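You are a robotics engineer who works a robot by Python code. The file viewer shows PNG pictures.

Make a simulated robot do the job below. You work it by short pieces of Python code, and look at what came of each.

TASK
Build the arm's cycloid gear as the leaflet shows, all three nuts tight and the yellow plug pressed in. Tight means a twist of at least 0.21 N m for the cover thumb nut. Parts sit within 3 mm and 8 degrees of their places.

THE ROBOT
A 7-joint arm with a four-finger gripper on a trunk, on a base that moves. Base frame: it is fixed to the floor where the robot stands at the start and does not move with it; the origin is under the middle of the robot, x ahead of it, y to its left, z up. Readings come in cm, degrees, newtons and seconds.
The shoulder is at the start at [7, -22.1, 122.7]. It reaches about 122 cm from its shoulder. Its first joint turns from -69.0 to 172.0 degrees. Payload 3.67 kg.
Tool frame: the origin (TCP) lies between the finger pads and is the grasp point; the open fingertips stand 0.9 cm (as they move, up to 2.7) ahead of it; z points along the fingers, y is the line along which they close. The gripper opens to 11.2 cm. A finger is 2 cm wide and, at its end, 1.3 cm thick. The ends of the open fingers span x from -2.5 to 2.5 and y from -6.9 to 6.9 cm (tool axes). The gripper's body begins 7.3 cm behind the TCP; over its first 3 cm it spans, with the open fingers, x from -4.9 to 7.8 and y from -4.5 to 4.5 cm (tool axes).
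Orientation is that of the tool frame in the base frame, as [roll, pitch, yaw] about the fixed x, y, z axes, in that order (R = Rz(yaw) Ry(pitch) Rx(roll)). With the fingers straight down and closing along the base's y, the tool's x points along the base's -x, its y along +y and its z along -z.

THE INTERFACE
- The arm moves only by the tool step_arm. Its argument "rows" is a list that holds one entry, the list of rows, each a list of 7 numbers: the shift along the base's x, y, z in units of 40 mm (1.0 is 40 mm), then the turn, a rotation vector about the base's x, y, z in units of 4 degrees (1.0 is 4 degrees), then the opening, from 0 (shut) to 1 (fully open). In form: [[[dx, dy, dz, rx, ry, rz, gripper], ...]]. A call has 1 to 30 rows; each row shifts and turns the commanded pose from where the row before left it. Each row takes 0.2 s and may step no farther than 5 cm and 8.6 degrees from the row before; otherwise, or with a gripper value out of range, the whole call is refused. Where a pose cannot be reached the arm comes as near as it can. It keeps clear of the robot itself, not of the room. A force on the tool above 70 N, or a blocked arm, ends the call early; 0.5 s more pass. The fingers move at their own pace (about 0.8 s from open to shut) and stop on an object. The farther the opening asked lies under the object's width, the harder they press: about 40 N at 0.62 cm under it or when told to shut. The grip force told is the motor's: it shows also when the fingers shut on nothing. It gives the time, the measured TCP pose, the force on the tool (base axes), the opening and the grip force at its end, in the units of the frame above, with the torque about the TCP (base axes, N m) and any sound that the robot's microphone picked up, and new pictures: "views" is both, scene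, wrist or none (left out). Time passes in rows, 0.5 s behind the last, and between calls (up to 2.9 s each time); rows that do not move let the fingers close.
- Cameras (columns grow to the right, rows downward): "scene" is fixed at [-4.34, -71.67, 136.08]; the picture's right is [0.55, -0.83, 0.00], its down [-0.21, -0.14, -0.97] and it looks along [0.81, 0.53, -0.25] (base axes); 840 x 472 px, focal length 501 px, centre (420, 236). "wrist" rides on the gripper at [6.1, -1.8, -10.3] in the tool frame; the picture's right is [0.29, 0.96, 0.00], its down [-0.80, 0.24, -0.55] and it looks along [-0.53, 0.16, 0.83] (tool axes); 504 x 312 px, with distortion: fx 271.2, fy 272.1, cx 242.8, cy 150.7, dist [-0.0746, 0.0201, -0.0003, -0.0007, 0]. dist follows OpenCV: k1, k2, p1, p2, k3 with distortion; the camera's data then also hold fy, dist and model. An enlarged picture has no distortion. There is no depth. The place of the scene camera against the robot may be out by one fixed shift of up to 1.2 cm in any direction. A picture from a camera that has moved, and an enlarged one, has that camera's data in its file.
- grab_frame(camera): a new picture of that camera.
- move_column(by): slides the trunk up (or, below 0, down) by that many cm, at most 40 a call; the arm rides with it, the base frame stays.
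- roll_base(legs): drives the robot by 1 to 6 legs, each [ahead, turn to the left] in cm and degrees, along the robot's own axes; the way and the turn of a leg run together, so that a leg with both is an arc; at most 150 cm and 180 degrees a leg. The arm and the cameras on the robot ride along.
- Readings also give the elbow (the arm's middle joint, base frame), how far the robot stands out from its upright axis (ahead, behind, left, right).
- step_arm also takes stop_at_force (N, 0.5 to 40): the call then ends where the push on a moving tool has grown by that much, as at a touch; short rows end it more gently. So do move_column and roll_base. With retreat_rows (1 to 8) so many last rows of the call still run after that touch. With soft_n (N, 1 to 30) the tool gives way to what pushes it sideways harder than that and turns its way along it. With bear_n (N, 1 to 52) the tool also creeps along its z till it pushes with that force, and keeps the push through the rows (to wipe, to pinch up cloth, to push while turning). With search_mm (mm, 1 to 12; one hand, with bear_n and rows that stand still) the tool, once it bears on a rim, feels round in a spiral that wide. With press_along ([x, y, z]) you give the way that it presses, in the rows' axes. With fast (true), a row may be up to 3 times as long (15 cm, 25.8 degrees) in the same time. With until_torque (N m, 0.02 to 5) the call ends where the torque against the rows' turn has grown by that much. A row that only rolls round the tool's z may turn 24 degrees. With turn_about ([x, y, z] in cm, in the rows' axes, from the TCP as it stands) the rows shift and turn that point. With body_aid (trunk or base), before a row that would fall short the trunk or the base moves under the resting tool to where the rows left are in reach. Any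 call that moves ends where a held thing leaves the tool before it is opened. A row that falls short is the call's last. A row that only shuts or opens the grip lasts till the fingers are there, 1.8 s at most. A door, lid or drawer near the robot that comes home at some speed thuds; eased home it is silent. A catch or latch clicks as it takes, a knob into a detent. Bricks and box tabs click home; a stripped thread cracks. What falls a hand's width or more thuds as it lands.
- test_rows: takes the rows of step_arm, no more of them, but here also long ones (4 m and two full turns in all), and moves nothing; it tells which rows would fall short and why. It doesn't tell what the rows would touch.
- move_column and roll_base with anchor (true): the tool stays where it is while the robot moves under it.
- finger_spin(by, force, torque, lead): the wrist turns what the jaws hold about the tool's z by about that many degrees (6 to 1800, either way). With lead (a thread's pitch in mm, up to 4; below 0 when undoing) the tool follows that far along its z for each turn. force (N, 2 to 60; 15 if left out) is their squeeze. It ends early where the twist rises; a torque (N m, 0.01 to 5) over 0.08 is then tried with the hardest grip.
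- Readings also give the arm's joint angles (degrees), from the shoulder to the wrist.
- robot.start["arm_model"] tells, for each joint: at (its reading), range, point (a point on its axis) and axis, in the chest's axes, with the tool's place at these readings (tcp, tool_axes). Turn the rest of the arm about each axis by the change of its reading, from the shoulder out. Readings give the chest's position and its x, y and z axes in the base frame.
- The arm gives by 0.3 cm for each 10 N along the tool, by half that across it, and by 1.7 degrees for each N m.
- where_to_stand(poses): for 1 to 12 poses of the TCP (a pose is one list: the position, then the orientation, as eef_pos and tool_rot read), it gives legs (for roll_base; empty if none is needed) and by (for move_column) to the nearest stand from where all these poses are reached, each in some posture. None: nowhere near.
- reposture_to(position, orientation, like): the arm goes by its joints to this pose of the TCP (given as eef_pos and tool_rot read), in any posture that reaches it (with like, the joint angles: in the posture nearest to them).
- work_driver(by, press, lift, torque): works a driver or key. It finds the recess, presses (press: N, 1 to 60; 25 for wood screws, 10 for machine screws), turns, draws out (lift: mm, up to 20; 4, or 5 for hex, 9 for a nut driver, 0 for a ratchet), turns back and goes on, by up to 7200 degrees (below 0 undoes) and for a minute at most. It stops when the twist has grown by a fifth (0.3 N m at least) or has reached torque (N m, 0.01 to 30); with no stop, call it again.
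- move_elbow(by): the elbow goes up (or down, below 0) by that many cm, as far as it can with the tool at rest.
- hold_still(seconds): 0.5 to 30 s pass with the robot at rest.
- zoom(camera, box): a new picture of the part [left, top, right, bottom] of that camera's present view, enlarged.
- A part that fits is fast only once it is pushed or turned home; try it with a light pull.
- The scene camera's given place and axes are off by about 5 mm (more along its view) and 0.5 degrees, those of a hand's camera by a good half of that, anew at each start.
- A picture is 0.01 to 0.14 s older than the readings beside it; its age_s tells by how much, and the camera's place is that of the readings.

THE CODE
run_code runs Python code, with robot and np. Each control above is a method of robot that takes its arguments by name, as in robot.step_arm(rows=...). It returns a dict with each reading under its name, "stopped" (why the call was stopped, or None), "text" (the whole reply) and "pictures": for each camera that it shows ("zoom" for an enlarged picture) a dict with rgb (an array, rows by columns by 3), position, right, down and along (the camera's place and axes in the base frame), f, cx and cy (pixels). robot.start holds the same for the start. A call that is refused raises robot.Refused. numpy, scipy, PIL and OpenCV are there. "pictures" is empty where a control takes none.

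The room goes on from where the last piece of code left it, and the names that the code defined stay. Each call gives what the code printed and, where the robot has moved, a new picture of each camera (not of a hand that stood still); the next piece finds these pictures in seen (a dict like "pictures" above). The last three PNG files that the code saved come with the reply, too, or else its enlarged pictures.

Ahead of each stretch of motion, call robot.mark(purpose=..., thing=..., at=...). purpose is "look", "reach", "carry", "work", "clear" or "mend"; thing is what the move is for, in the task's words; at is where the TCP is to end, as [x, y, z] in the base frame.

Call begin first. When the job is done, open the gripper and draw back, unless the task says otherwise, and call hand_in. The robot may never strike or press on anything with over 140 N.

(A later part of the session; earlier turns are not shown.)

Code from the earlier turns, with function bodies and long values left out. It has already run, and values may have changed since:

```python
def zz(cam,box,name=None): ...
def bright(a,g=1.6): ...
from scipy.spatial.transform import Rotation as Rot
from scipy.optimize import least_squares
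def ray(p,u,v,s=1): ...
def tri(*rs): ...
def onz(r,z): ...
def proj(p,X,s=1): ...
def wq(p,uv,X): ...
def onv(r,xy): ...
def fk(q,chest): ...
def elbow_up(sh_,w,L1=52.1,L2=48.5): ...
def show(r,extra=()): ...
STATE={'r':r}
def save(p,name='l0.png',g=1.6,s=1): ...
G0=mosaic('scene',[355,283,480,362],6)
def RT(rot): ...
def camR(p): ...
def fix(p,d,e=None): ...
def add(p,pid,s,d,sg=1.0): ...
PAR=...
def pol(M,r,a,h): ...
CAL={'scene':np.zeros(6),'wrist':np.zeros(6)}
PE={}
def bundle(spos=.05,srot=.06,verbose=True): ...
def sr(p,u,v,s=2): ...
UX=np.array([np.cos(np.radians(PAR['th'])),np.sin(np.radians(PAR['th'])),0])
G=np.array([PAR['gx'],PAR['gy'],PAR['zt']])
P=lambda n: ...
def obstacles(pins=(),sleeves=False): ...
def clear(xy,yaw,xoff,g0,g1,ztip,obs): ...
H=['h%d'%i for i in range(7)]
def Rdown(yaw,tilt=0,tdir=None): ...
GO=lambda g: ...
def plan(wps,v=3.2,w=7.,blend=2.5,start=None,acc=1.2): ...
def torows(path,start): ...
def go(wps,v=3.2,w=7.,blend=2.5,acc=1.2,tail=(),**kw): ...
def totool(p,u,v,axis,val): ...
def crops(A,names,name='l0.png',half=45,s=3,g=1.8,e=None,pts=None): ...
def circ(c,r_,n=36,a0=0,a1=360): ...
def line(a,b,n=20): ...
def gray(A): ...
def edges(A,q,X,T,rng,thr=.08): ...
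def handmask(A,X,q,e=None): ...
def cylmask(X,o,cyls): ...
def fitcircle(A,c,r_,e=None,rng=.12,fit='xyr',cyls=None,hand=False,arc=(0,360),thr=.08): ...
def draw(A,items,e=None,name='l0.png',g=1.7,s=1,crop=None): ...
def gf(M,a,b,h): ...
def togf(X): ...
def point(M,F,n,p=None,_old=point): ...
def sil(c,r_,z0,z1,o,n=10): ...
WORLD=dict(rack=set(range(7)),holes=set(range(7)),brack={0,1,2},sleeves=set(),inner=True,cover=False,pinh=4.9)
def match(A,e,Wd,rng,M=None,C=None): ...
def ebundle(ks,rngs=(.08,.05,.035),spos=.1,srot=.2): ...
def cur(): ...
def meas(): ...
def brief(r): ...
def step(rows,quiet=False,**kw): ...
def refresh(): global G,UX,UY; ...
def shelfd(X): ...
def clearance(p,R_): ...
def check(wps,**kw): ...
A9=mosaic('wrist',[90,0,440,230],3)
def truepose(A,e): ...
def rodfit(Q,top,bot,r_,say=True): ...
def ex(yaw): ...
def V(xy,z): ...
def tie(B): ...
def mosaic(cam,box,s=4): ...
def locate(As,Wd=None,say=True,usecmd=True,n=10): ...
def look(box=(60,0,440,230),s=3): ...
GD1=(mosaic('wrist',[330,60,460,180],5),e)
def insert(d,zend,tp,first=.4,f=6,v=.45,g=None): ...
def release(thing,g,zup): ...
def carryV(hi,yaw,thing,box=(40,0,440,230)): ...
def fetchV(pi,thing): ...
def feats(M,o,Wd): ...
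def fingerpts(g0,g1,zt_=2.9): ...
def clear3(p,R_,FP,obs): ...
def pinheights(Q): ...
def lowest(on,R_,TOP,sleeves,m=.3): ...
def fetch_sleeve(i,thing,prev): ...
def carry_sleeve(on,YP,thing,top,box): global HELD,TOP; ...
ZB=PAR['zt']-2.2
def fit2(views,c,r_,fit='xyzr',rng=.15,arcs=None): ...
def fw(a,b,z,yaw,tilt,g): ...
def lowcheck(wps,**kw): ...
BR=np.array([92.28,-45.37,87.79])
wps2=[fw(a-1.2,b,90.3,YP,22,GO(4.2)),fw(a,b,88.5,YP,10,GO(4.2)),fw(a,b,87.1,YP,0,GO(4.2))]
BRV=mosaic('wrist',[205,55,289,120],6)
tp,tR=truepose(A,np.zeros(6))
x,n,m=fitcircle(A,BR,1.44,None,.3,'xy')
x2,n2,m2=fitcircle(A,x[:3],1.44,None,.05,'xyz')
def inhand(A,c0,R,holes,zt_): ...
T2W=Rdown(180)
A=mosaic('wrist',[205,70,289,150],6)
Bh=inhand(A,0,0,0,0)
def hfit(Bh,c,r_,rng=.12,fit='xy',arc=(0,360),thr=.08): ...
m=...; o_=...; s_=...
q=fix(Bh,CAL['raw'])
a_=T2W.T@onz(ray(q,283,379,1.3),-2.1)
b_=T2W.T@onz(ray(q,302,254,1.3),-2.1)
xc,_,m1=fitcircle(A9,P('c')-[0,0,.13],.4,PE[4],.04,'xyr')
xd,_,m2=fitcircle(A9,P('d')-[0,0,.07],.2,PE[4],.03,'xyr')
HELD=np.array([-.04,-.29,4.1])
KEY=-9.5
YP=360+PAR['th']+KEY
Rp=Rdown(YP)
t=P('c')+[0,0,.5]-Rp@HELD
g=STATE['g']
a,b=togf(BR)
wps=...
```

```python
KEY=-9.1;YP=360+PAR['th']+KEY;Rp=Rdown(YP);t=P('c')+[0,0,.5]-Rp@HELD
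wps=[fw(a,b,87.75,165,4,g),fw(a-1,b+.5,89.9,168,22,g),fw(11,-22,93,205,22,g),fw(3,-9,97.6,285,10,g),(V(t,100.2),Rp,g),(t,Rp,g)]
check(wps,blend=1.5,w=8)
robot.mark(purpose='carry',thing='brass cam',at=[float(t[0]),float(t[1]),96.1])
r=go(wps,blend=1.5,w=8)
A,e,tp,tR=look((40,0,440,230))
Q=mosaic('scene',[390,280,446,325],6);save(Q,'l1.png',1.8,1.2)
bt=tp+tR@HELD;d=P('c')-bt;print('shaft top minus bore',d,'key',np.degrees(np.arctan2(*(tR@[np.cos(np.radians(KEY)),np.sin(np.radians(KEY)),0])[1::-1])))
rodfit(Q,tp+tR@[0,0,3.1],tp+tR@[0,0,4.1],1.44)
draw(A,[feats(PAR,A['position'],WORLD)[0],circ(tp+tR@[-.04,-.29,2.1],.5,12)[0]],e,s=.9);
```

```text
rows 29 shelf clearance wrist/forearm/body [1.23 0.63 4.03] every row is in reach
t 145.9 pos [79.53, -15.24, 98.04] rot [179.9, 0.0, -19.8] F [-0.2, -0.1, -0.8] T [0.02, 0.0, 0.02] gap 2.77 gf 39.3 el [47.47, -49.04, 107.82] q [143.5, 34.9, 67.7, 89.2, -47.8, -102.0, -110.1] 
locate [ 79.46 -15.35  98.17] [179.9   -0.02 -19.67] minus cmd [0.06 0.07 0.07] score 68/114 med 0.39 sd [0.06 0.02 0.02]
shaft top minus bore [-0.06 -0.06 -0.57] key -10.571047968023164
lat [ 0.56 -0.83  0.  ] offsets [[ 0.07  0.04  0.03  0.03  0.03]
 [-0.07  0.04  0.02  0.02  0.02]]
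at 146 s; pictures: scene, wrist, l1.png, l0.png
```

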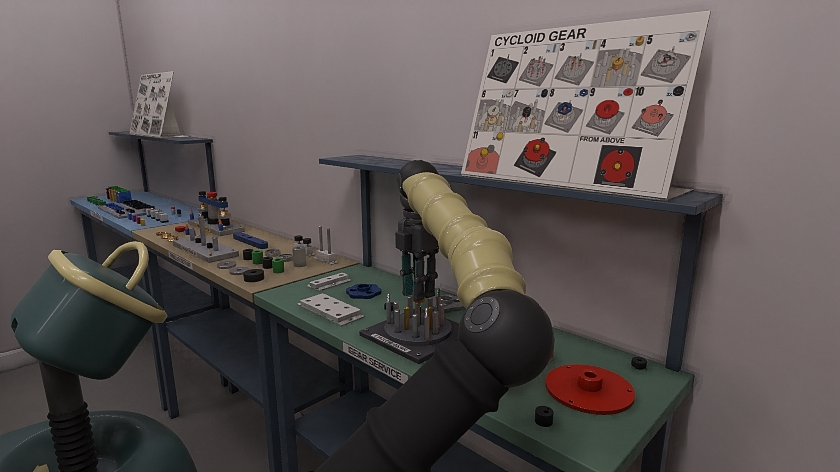

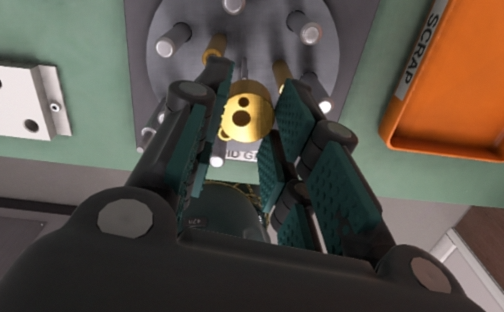

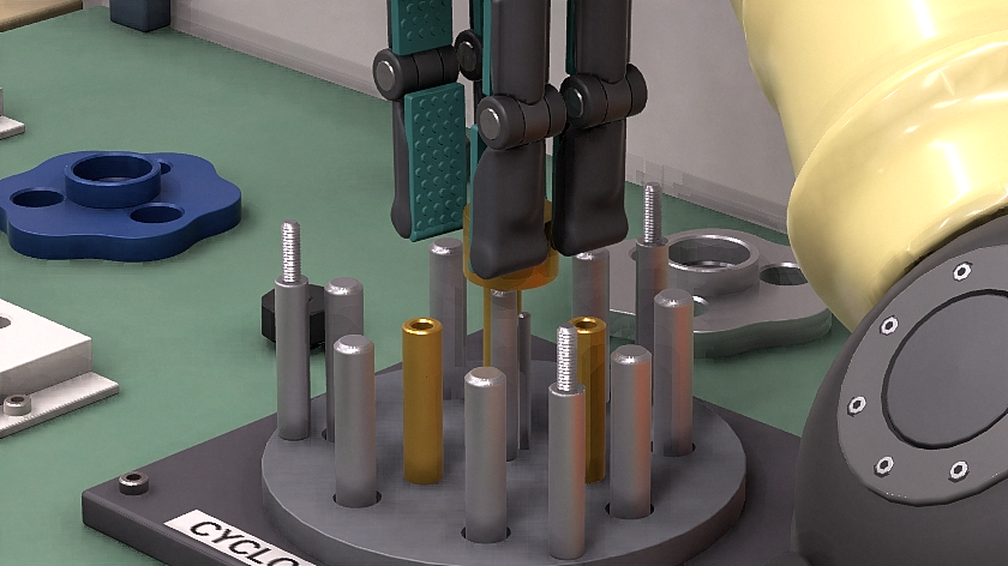

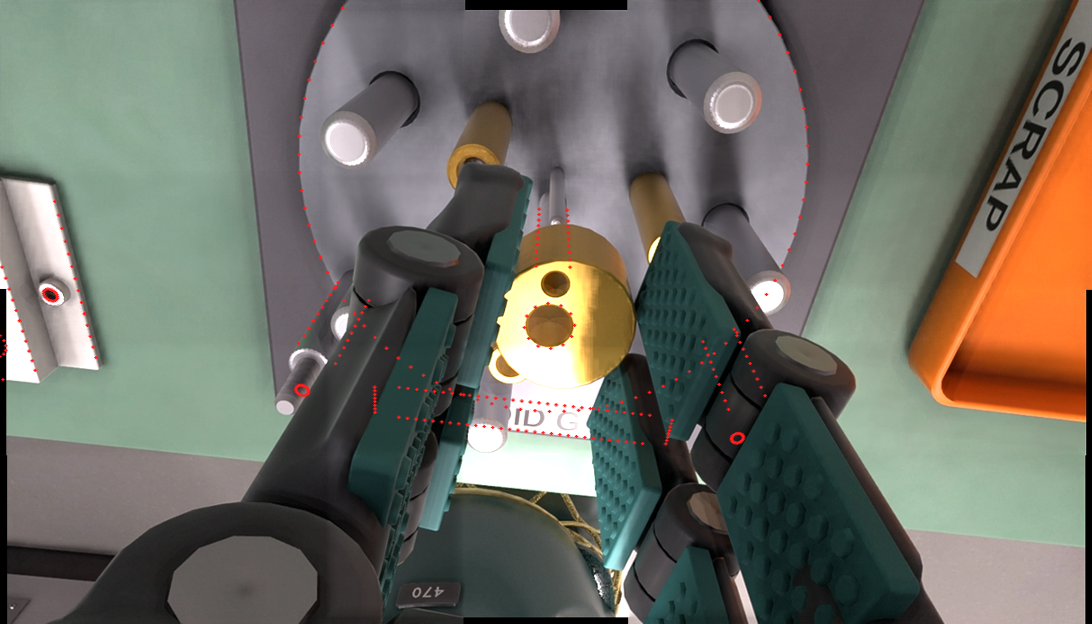

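```python
WORLD['extra']=[]
r=insert(np.array([-.07,-.04]),96.08,tp,first=.25,f=5,v=.35)
A,e,tp,tR=look((40,0,440,230))
Q=mosaic('scene',[390,280,446,325],6);save(Q,'l1.png',1.8,1.2)
B=mosaic('wrist',[205,60,289,150],6);save(B,'l0.png',1.2)
```

```text
t 147.6 pos [79.32, -15.44, 96.01] rot [-180.0, 0.0, -19.8] F [-0.9, 2.1, -0.4] T [0.05, 0.01, 0.0] gap 2.77 gf 38.3 el [47.56, -49.61, 107.37] q [143.1, 35.8, 67.0, 91.6, -48.3, -100.1, -109.4] 
locate [ 79.39 -15.42  96.13] [179.96  -0.07 -19.7 ] minus cmd [0.05 0.04 0.12] score 53/84 med 0.54 sd [0.05 0.02 0.02]
at 148 s; pictures: scene, wrist, l1.png, l0.png
```

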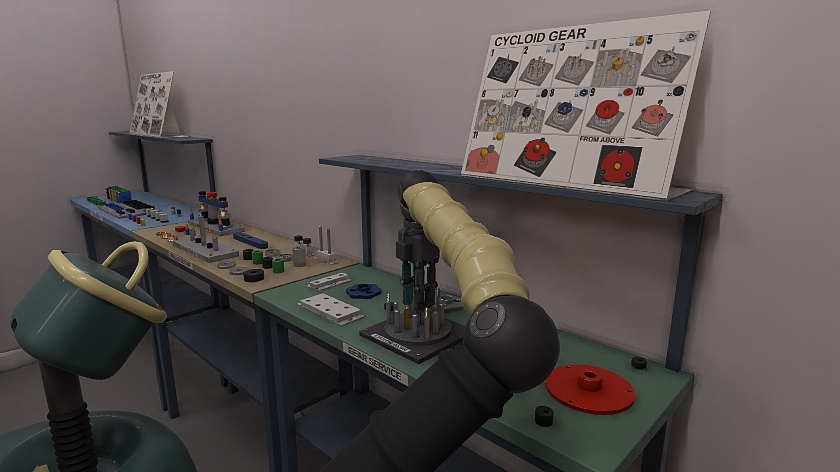

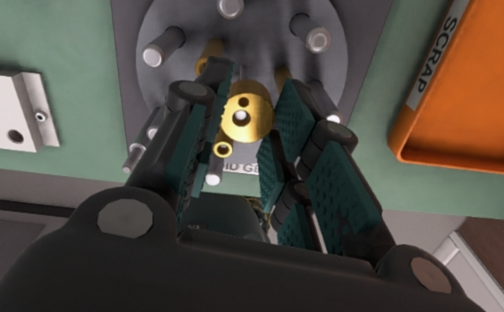

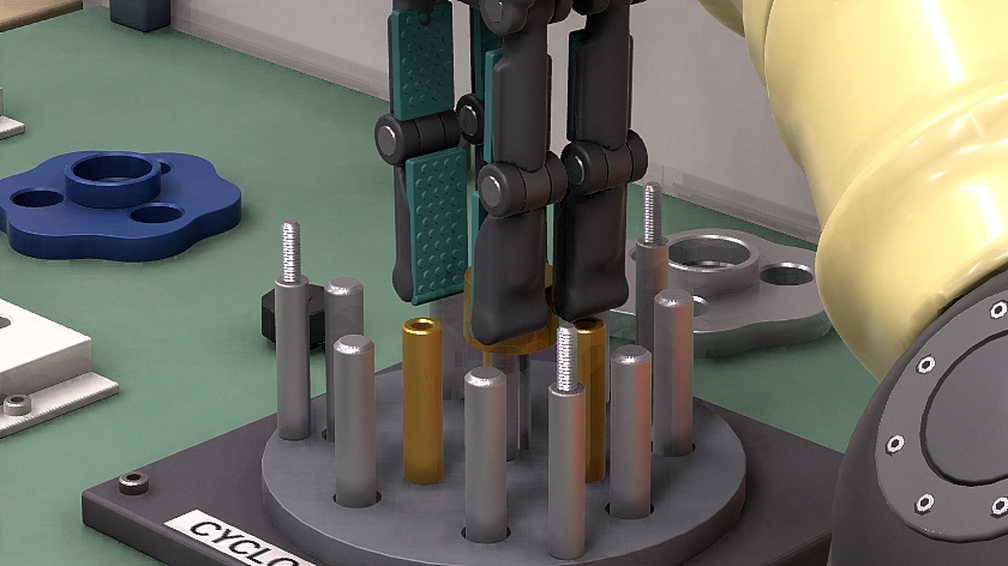

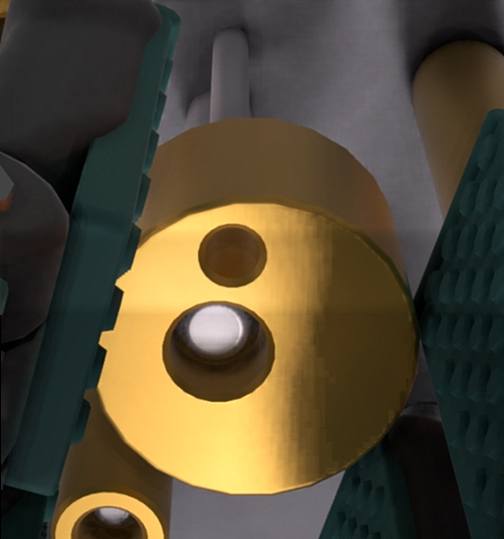

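```python
r=release('brass cam',3.5,99)
Q=mosaic('scene',[390,285,466,340],6);save(Q,'l1.png',1.8,1.2)
save(GD1[0],'l0.png',1.5,1.5)
```

```text
at 148 s; pictures: scene, wrist, l1.png, l0.png
```

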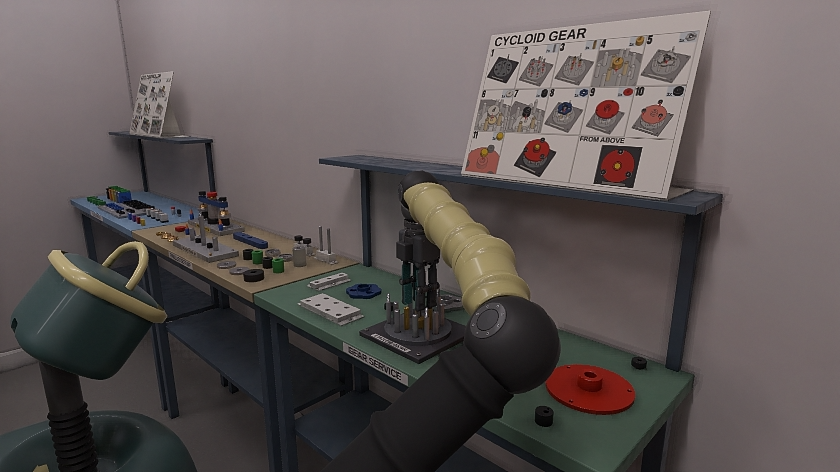

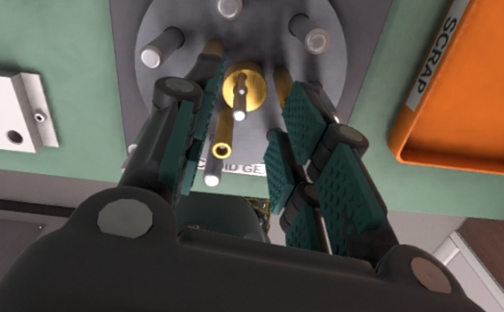

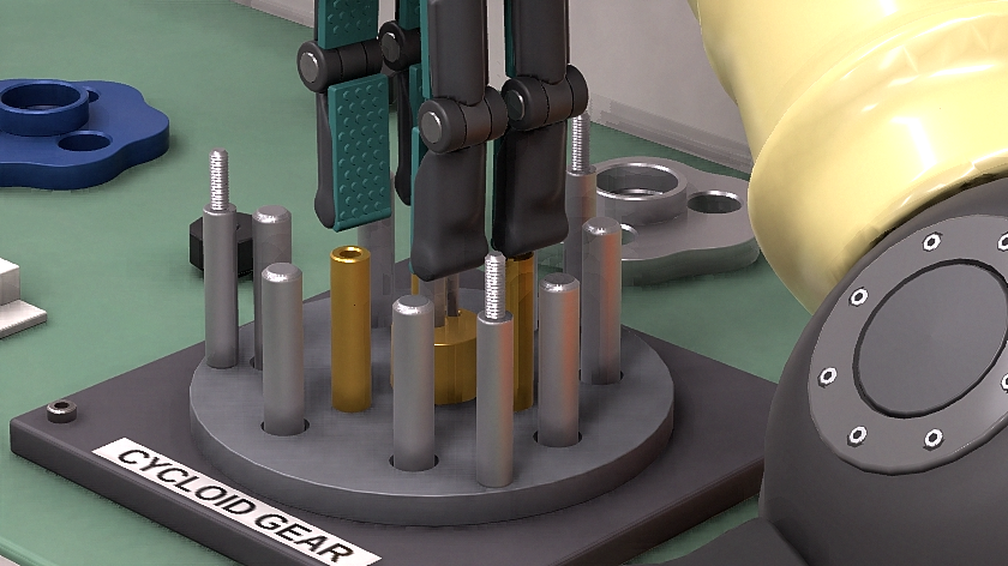

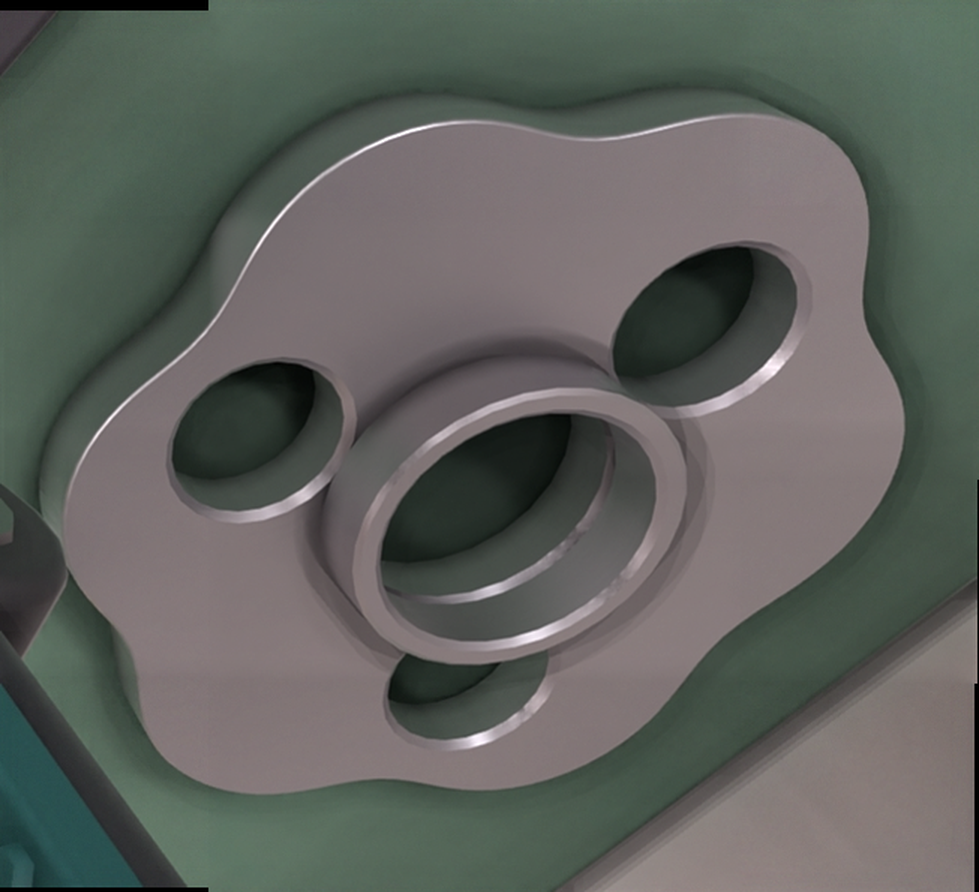

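```python
Ag,eg=GD1;qg=fix(Ag,CAL['wrist'],eg)
print(tri(ray(qg,520,526,1.5),sr(G0,1196,180)),tri(ray(qg,712,329,1.5),sr(G0,1323,216)) ,tri(ray(qg,262,439,1.5),sr(G0,1150,268)),tri(ray(qg,469,685,1.5),sr(G0,1323,216)))
vs=[(Ag,eg),(G0,None)]
c=onz(ray(qg,520,526,1.5),ZB+2.0);hub,m=fit2(vs,c,1.85,rng=.15);print('hub',hub,m,hub[2]-ZB)
print('hub inner',fit2(vs,hub[:3],1.57,rng=.08))
hs=[]
for uv in[(712,329),(262,439),(469,685)]:
    x,n,m=fitcircle(Ag,onz(ray(qg,*uv,1.5),ZB+1.0),1.02,eg,.08,'xyr',thr=.04);hs.append(x);print(x,m,np.linalg.norm(x[:2]-hub[:2]),np.degrees(np.arctan2(*(x-hub)[1::-1])))
def discline(c,rot,z,clr=0.,n=240,Rr=5.2,e_=.3,rp=.6):
    """cycloid outline; rot = azimuth of a valley"""
    t=np.linspace(0,2*np.pi,n,endpoint=False);x=Rr*np.cos(t)-e_*np.cos(7*t);y=Rr*np.sin(t)-e_*np.sin(7*t)
    dx=-Rr*np.sin(t)+7*e_*np.sin(7*t);dy=Rr*np.cos(t)-7*e_*np.cos(7*t);L=np.hypot(dx,dy);x=x-(rp+clr)*dy/L;y=y+(rp+clr)*dx/L
    Rz=Rot.from_euler('z',rot,degrees=True).as_matrix();return np.stack([x,y,0*x],1)@Rz.T+V(c,z),np.stack([dx/L,dy/L,0*x],1)@Rz.T
def fitdisc(views,c,rot,z,clr=.05,fit=(0,1,2,4),rngs=(.3,.2,.1,.05),mask=True):
    x=np.r_[c[0],c[1],rot,z,clr];fit=list(fit);qs=[fix(A,CAL[A['cam']],e) for A,e in views]
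    for rg in rngs:
        X,T=discline(x[:2],*x[2:]);ms=[]
        for (A,e),q in zip(views,qs):
            m,n,ok=edges(A,q,X,T,rg,.05)
            if mask and A['cam']=='wrist': ok&=~handmask(A,X,q,e)
            ms.append((m,n,ok))
        def res(y):
            z_=x.copy();z_[fit]=y;X=discline(z_[:2],*z_[2:])[0];return np.concatenate([((proj(q,X)-m)*n).sum(1)[ok] for q,(m,n,ok) in zip(qs,ms)])
        s=least_squares(res,x[fit],loss='cauchy',f_scale=max(1,rg*15));x[fit]=s.x
    return x,round(float(np.median(np.abs(s.fun))),2),len(s.fun)
print(np.degrees(np.arctan2(*(onz(ray(qg,590,139,1.5),ZB+1)-hub[:3])[1::-1])))
v0=np.degrees(np.arctan2(*(onz(ray(qg,590,139,1.5),ZB+1)-hub[:3])[1::-1]))
GDx,m,n=fitdisc(vs,hub,v0,ZB+1,fit=(0,1,2,3,4));print(GDx,m,n)
draw(Ag,[discline(GDx[:2],*GDx[2:])[0][::3],circ(hub[:3],hub[3],24)[0]]+[circ(x[:3],x[3],16)[0] for x in hs],eg,s=1.2,g=1.4);
```

```text
(array([ 97.82, -11.5 ,  87.67]), [0.07, 0.07]) (array([103.08, -10.2 ,  83.76]), [1.67, 1.67]) (array([ 95.06, -12.04,  86.76]), [0.07, 0.07]) (array([ 99.52, -13.7 ,  86.81]), [0.0, 0.0])
hub [ 97.73 -11.53  87.72   1.79] 0.17 1.9243009603125216
hub inner (array([ 97.89, -11.58,  87.62,   1.57]), 0.63)
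[98.68 -8.88 86.79  1.05] 0.28 2.804390921584428 70.3830241351785
[ 94.99 -12.03  86.79   1.05] 0.44 2.790253936402559 -169.64470202300427
[ 99.55 -13.67  86.79   1.05] 0.23 2.807866504380292 -49.80944033467119
116.41126414954073
[ 97.73 -11.53 115.3   86.75   0.08] 0.18 409
at 148 s; pictures: l0.png
```

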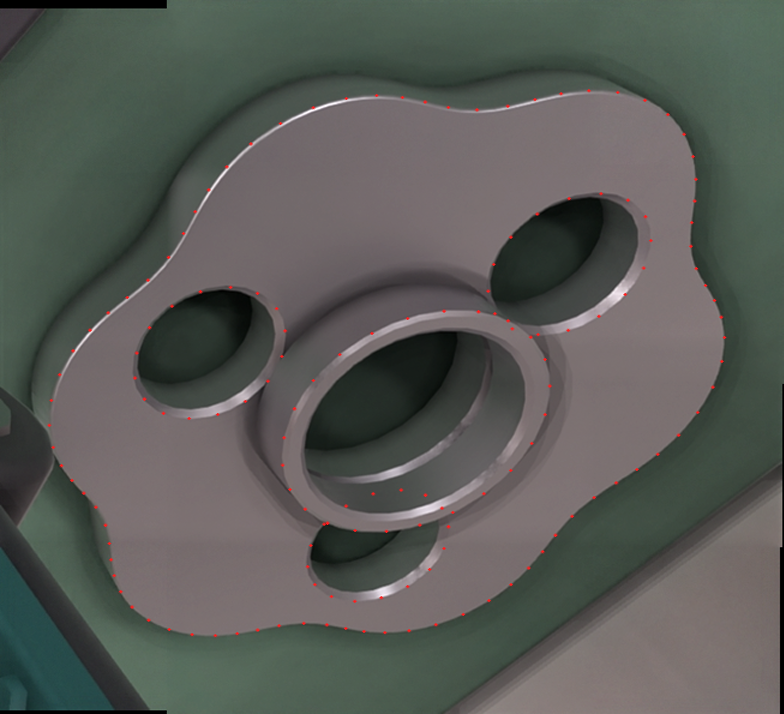

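```python
WALL=24.0
def clearance(p,R_):
    w=p-R_[:,2]*22.15
    body=np.array([[x,y,z] for x in(-4.9,4.5) for y in(-4.6,4.6) for z in(-7.3,-15.2)]+[[8.2,y,z] for y in(-4,.3) for z in(-9,-14)])@R_.T+p
    return shelfd(w)[0]-4.6,shelfd(body).min(),WALL-((body-G)@UX).max()
def check(wps,**kw):
    path,st=plan(wps,**kw);c=np.array([clearance(p,R_) for p,R_,g in path]);t=robot.test_rows(rows=[torows(path,st)[:30]])['text']
    print('rows',len(path),'clearance wrist/body/wall',c.min(0),t);return c.min()
WORLD['extra']=[(gf(PAR,0,-.3,0),1.45,88,90)];WORLD['inner']=True
GD=V(GDx,87.77);a,b=togf(GD);print(a,b);YP=228
c,Rc=cur();g=STATE['g']
wps=[(c+[0,0,3],None,g),fw(5,7,98,290,14,GO(4)),fw(a-3,b+1,93.5,240,27,GO(5)),fw(a,b,89.3,YP,15,GO(5.2)),fw(a,b,88.0,YP,4,GO(5.)),fw(a,b,87.17,YP,0,GO(4.8))]
ok=check(wps,blend=1.5,w=8);lowcheck(wps,blend=1.5,w=8)
```

```text
17.306010386306642 6.864241889088118
rows 22 clearance wrist/body/wall [0.58 3.23 0.21] every row is in reach
(-0.1 -0.3 93.8|5.3) (-0.0 -0.3 95.5|5.3) (0.5 0.5 96.2|5.4) (1.3 1.6 96.3|4.9) (2.0 2.7 96.4|4.4) (2.7 3.8 96.5|3.9) (3.5 4.8 96.6|3.6) (4.2 5.9 96.7|3.3) (5.0 6.8 96.7|3.2) (6.3 7.1 96.1|3.7) (7.6 7.3 95.3|4.1) (9.0 7.4 94.6|4.6) (10.4 7.6 93.9|4.0) (11.7 7.7 93.0|3.5) (13.1 7.8 92.1|3.2) (14.5 7.8 91.0|2.6) (15.8 7.4 89.6|0.6) (17.1 6.9 88.1|0.7) (17.3 6.9 87.7|1.1) (17.3 6.9 87.4|0.9) (17.3 6.9 87.1|0.4) (17.3 6.9 87.0|0.2)
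at 148 s; pictures: scene, wrist
```

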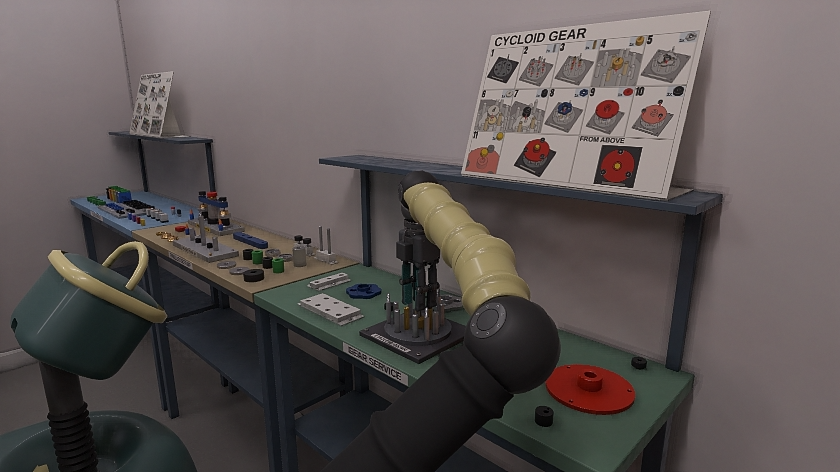

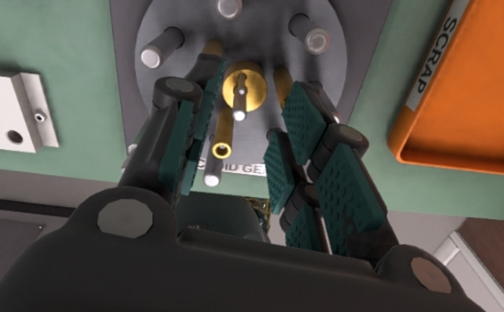

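```python
YP=257
wps=[(c+[0,0,3],None,g),fw(5,7,98,300,15,GO(4)),fw(a-3,b+.7,93.0,265,29,GO(5)),fw(a,b,89.2,YP,19,GO(5.2)),fw(a,b,88.0,YP,6,GO(5.)),fw(a,b,87.17,YP,0,GO(4.8))]
ok=check(wps,blend=1.5,w=8);lowcheck(wps,blend=1.5,w=8);assert ok>.8
robot.mark(purpose='reach',thing='grey cycloid disc',at=[float(x) for x in wps[-1][0]])
r=go(wps,blend=1.5,w=8)
A=mosaic('wrist',[130,20,382,200],4);tp,tR=truepose(A,np.zeros(6));print(tp,cur()[0])
x,n,m=fitcircle(A,GD-[0,0,.05],1.8,None,.3,'xy');x2,n2,m2=fitcircle(A,x[:3],1.8,None,.05,'xyz');print(x,m,x2,m2,tR.T@(x2[:3]-tp))
draw(A,[circ(x2[:3],1.8,24)[0]],None,g=1.4,s=.8)
Q=mosaic('scene',[420,280,490,325],6);save(Q,'l1.png',1.8,1)
```

```text
rows 19 clearance wrist/body/wall [1.44 2.92 1.88] every row is in reach
(-0.1 -0.3 93.8|5.3) (-0.0 -0.3 95.5|5.3) (0.6 0.7 96.2|5.4) (1.5 2.0 96.3|4.7) (2.4 3.3 96.4|4.0) (3.3 4.6 96.5|3.5) (4.2 5.9 96.6|3.1) (5.3 6.9 96.5|2.9) (7.1 7.2 95.4|3.8) (8.9 7.3 94.2|4.4) (10.8 7.4 93.0|4.5) (12.7 7.5 91.9|4.1) (14.5 7.5 90.6|3.7) (16.3 7.1 88.8|1.6) (17.3 6.9 87.6|1.4) (17.3 6.9 87.4|1.4) (17.3 6.9 87.2|1.7) (17.3 6.9 87.0|2.1) (17.3 6.9 87.0|1.9) 
t 152.4 pos [97.82, -11.46, 89.83] rot [-180.0, 0.1, -103.3] F [0.1, 0.1, 0.7] T [0.01, 0.03, 0.02] gap 4.85 gf 0.0 el [56.4, -36.28, 107.63] q [135.8, 18.4, 51.9, 66.3, -43.6, -92.4, -42.9] 
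[ 97.99 -11.59  89.97] [ 97.73 -11.53  89.87]
[ 97.71 -11.38  87.72   1.8 ] 1.09 [ 97.72 -11.33  87.58   1.8 ] 0.87 [-0.19  0.33  2.39]
at 152 s; pictures: scene, wrist, l0.png, l1.png
```

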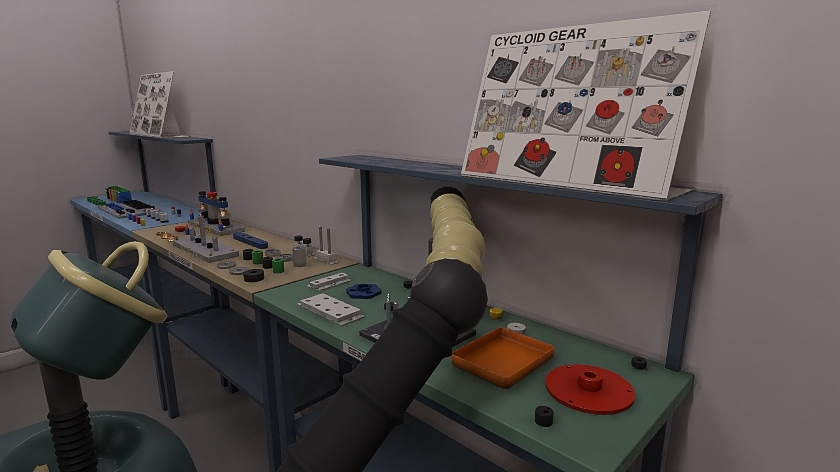

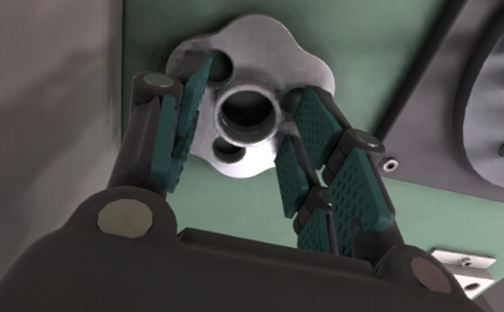

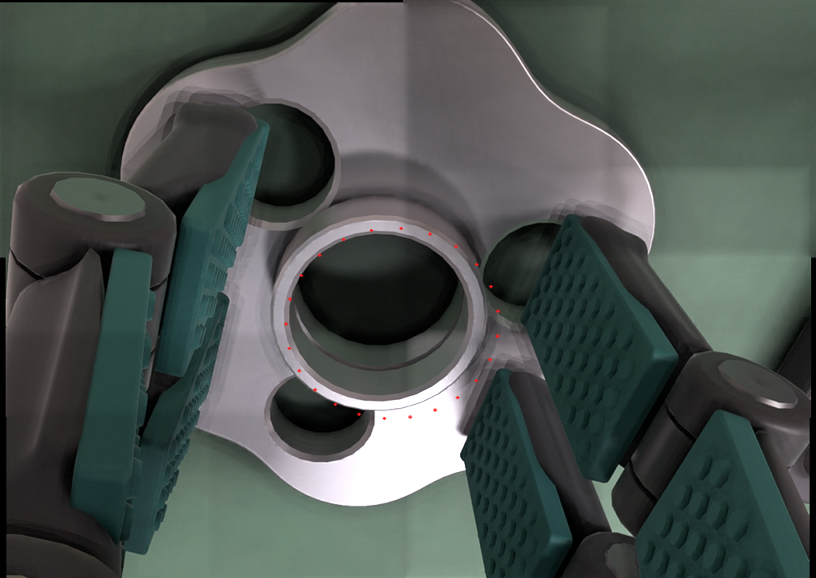

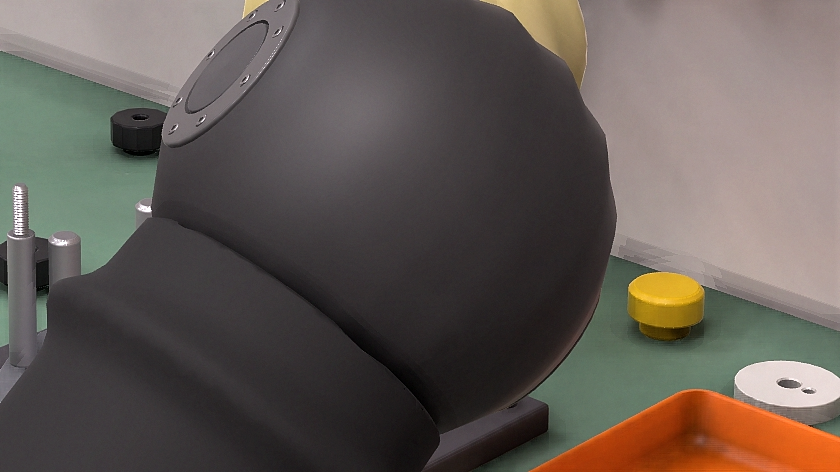

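```python
q=fix(A,CAL['wrist']);c0_=onz(ray(q,379,312,.8),87.72);print(c0_)
x,m,n=fitdisc([(A,None)],c0_,115.3,86.75,.08,fit=(0,1,2,3),rngs=(.2,.12,.07,.04));print(x,m,n,'in tool',tR.T@(V(x,x[3])-tp))
xh,n,m=fitcircle(A,V(x,x[3]+.97),1.79,None,.06,'xyz');print(xh,m,tR.T@(xh[:3]-tp))
draw(A,[discline(x[:2],*x[2:])[0][::3],circ(xh[:3],1.79,24)[0]],None,g=1.4,s=.7);
```

```text
[ 97.96 -11.72  87.72]
[ 98.07 -11.68 114.77  86.96   0.08] 0.84 78 in tool [ 0.07 -0.09  3.01]
[ 97.98 -11.6   87.72   1.79] 0.34 [0.01 0.01 2.25]
at 152 s; pictures: l0.png
```

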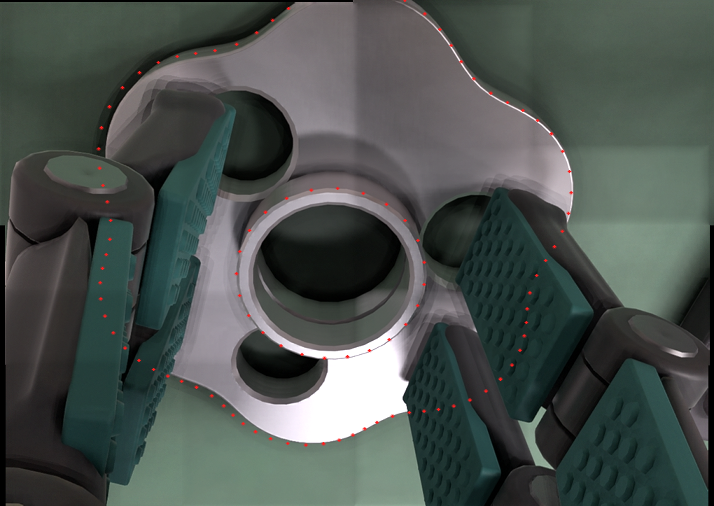

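```python
r=step([[0,0,-.02,0,0,0,GO(3.9)],[0,0,0,0,0,0,GO(2.6)]])
def disc_in_hand(rot0,z0=2.17):
    A=mosaic('wrist',[150,5,360,190],4);Bh=inhand(A,0,0,0,0);Bh['gap']=A['gap'];Bh['rot']=np.array([180,0,180.])
    xh,n,m=fitcircle(Bh,[0,0,-z0-.04],1.79,None,.07,'xyz');print('hub',T2W.T@xh[:3],n,m)
    zt_=xh[2]-.96;X=discline(xh,rot0,zt_,.08)[0];q=fix(Bh,CAL['raw'])
    x=np.r_[xh[:2],rot0,zt_,.08]
    for rg in(.12,.07,.04):
        X,T=discline(x[:2],*x[2:]);m_,n_,ok=edges(Bh,q,X,T,rg,.05);Bh['cam']='wrist';ok&=~handmask(Bh,X,q);Bh['cam']='raw'
        s=least_squares(lambda y:((proj(q,discline(x[:2],y[0],*x[3:])[0])-m_)*n_).sum(1)[ok],[x[2]],loss='cauchy');x[2]=s.x[0]
    print('valley',x[2],np.median(np.abs(s.fun)),len(s.fun))
    hs=[V(xh,zt_+.03)+2.8*ex(x[2]-45+120*k) for k in range(3)]
    draw(Bh,[discline(x[:2],*x[2:])[0][::3],circ(xh[:3],1.79,24)[0]]+[circ(h_,1.05,16)[0] for h_ in hs],None,g=1.4,s=1)
    return T2W.T@xh[:3],x[2]-180
hubt,VAL=disc_in_hand(115.3-257+180);print(VAL+257)
```

```text
t 153.5 pos [97.82, -11.49, 89.81] rot [-180.0, 0.1, -103.2] F [1.8, -1.6, 2.0] T [-0.07, -0.21, 0.01] gap 3.35 gf 40.0 el [56.4, -36.28, 107.63] q [135.8, 18.4, 51.9, 66.3, -43.6, -92.4, -43.0] 
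hub [-0.01 -0.01  2.18] 65 0.55
valley 37.73058535324115 0.9894054998228519 104
114.73058535324117
at 154 s; pictures: scene, wrist, l0.png
```

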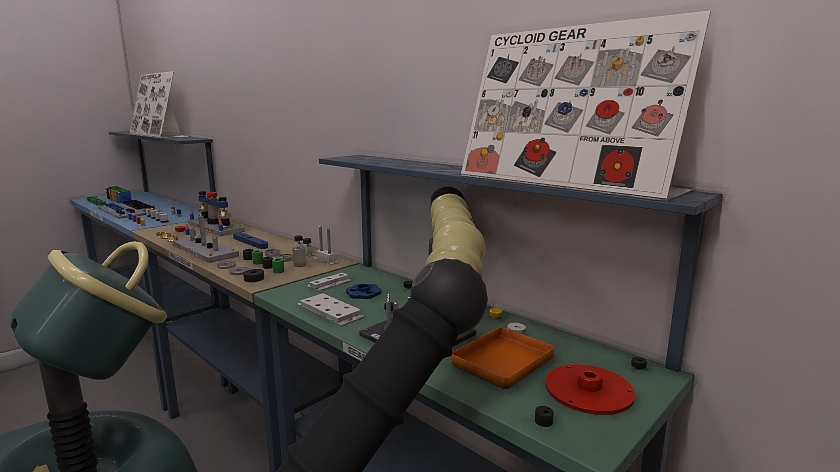

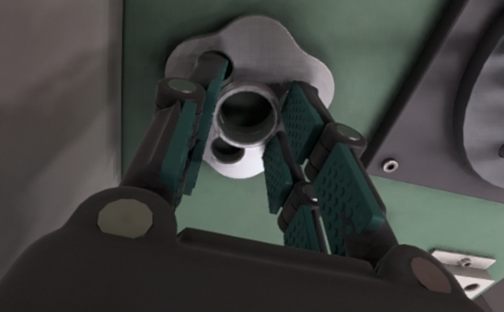

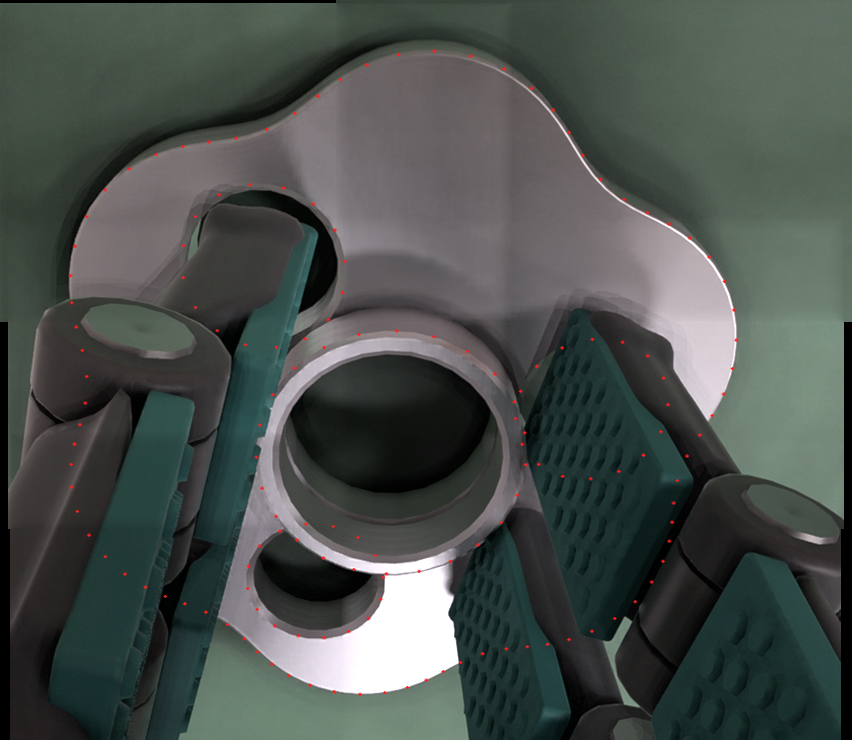

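```python
VAL=-141.9;HELD=np.array([0,0,4.14]);YQ=PAR['th']+90-VAL;Rp=Rdown(YQ);g=STATE['g']
DC=gf(PAR,0,-.3,0);t=V(DC,93.55)-Rp@HELD;print(YQ,t)
wps=[fw(a,b,87.9,YP,1.5,g),fw(a-.6,b,89.7,YP,18,g),fw(a-3.5,b+1.5,94.5,250,30,g),fw(8,6.5,99.6,237,20,g),fw(2,1,98.6,YQ,3,g),(V(t,100),Rp,g),(t,Rp,g)]
ok=check(wps,blend=1.5,w=6,v=2.6)
def partcheck(wps,pts,extra=(),**kw):
    path,_=plan(wps,**kw);obs=obstacles(H,True)+list(extra);out=[]
    for p_,R_,g_ in path:
        X=pts@R_.T+p_;out.append('%.1f/%.1f%s'%(X[:,2].min()-ZB,*clear3(p_,R_,pts,obs)))
    print(' '.join(out))
DP=np.concatenate([circ([0,0,4.14],r_,40)[0] for r_ in(4.9,4,3,2)])
partcheck(wps,DP,[(gf(PAR,8,8,0)[:2],1.4,87.5,'k'),(gf(PAR,5.1,14.7,0)[:2],1.4,87.6,'nut')],blend=1.5,w=6,v=2.6)
```

```text
221.41745228086694 [ 79.41 -15.42  97.69]
rows 17 clearance wrist/body/wall [0.81 2.22 2.12] every row is in reach
0.4/3.1k 0.6/3.1k 0.8/3.1k 1.1/3.1k 2.5/2.4k 4.1/2.8k 5.9/4.2k 7.8/3.8sB 9.7/2.8sB 10.8/2.9sB 10.8/2.9sB 10.9/2.9sB 11.0/2.7sB 10.6/1.8sB 9.4/1.3sR 8.2/1.1h6 7.8/0.7h6
at 154 s; pictures: scene, wrist
```

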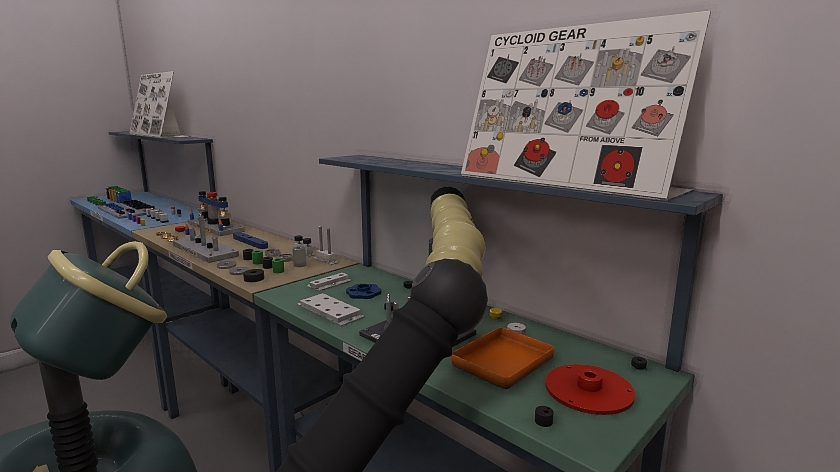

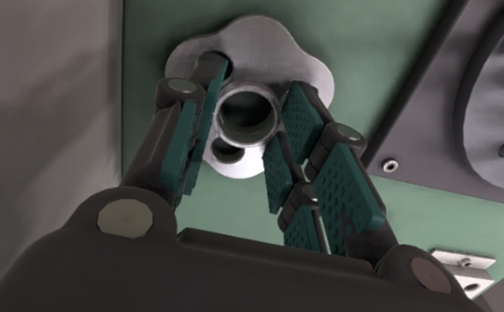

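```python
robot.mark(purpose='carry',thing='grey cycloid disc',at=[float(t[0]),float(t[1]),96.1])
r=go(wps,blend=1.5,w=6,v=2.6)
WORLD['extra']=[(DC,4.9,93.5,95.6),(DC,1.45,88,90)]
A,e,tp,tR=look((0,0,504,240))
Q=mosaic('scene',[380,280,456,335],6);save(Q,'l1.png',1.8,1.2)
draw(A,[feats(PAR,A['position'],WORLD)[0]],e,s=.7,name='l2.png')
hubt,VAL=disc_in_hand(VAL+180)
print('centre error',DC-(tp+tR@[hubt[0],hubt[1],4.14]),'valley',Rot.from_matrix(tR).as_euler('xyz',degrees=True)[2]+VAL+360)
```

```text
t 157.2 pos [79.53, -15.29, 97.74] rot [-179.9, -0.3, -138.8] F [0.1, -0.5, -3.7] T [0.01, 0.04, 0.01] gap 3.35 gf 39.1 el [41.21, -43.78, 115.01] q [156.4, 27.5, 46.3, 89.4, -35.9, -92.4, -1.8] 
locate [ 79.51 -15.42  97.81] [-179.77   -0.13 -138.66] minus cmd [0.1  0.   0.12] score 97/126 med 0.27 sd [0.03 0.04 0.02]
hub [-0.03 -0.01  2.19] 62 0.32
valley 37.42372529425387 0.5751486896918793 105
centre error [-0.13  0.   -5.68] valley 78.7645099545964
at 157 s; pictures: scene, wrist, l1.png, l2.png, l0.png
```

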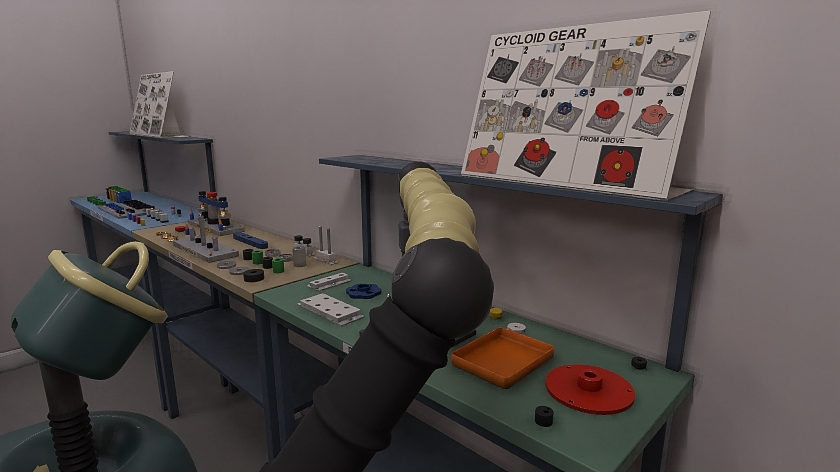

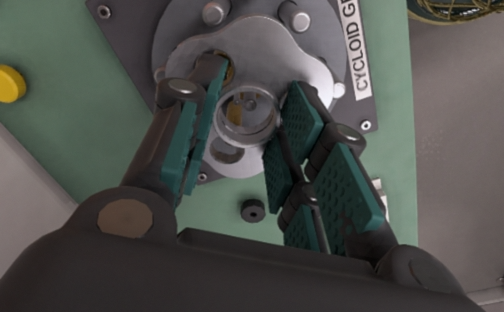

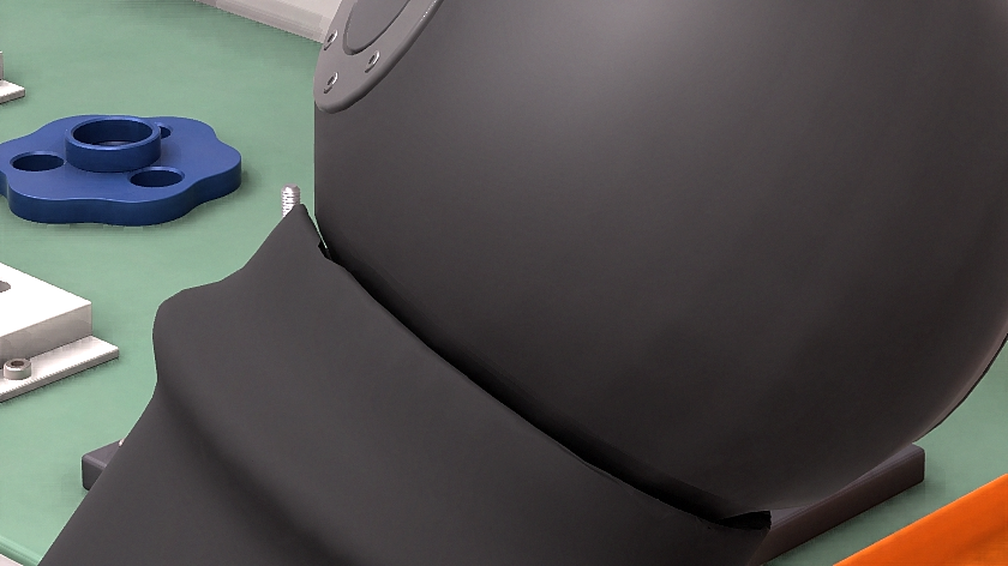

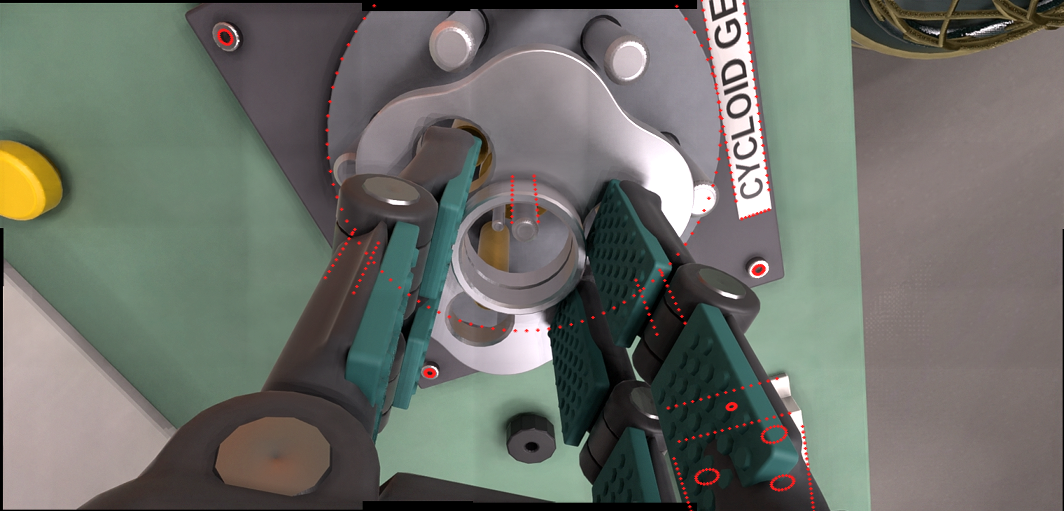

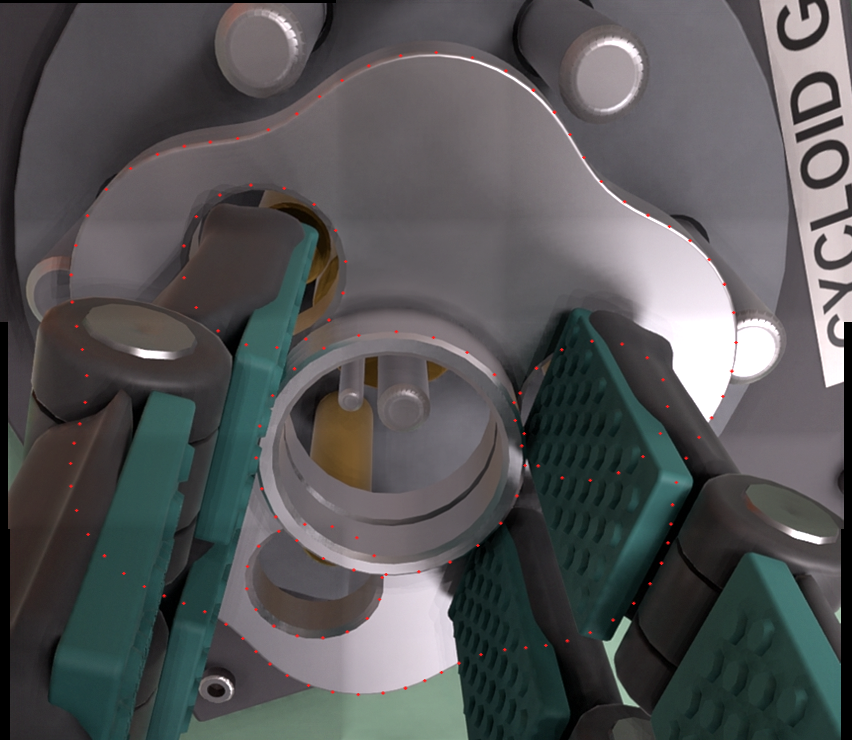

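```python
def insert(d,zend,tp,first=.4,f=6,v=.45,g=None,dyaw=0):
    c,Rc=cur();dz=c[2]-tp[2];d=V(d,0);Rn=Rot.from_euler('z',dyaw,degrees=True).as_matrix()@Rc
    r=go([(c+d-[0,0,first],Rn,g),(V(c+d,zend+dz),None,g)],v=v,blend=.15,acc=.6,stop_at_force=f)
    if r['stopped']: STATE['cmd']=(V(c+d,r['eef_pos'][2]),Rn)
    return r
r=insert(np.array([-.12,0]),96.1,tp,first=.25,f=6,v=.3,dyaw=.5)
A,e,tp,tR=look((0,0,504,240))
B=mosaic('wrist',[150,5,360,190],4);save(B,'l0.png',1.4)
```

```text
t 159.0 pos [79.29, -15.4, 95.93] rot [-179.9, -0.4, -138.2] F [0.8, 0.2, -3.4] T [0.0, 0.02, -0.03] gap 3.35 gf 38.9 el [41.05, -44.45, 114.64] q [156.3, 28.1, 45.8, 91.5, -36.3, -90.6, -1.7] 
locate [ 79.32 -15.49  96.06] [-179.81   -0.15 -138.18] minus cmd [ 0.03 -0.07  0.08] score 99/124 med 0.3 sd [0.02 0.03 0.01]
at 159 s; pictures: scene, wrist, l0.png
```

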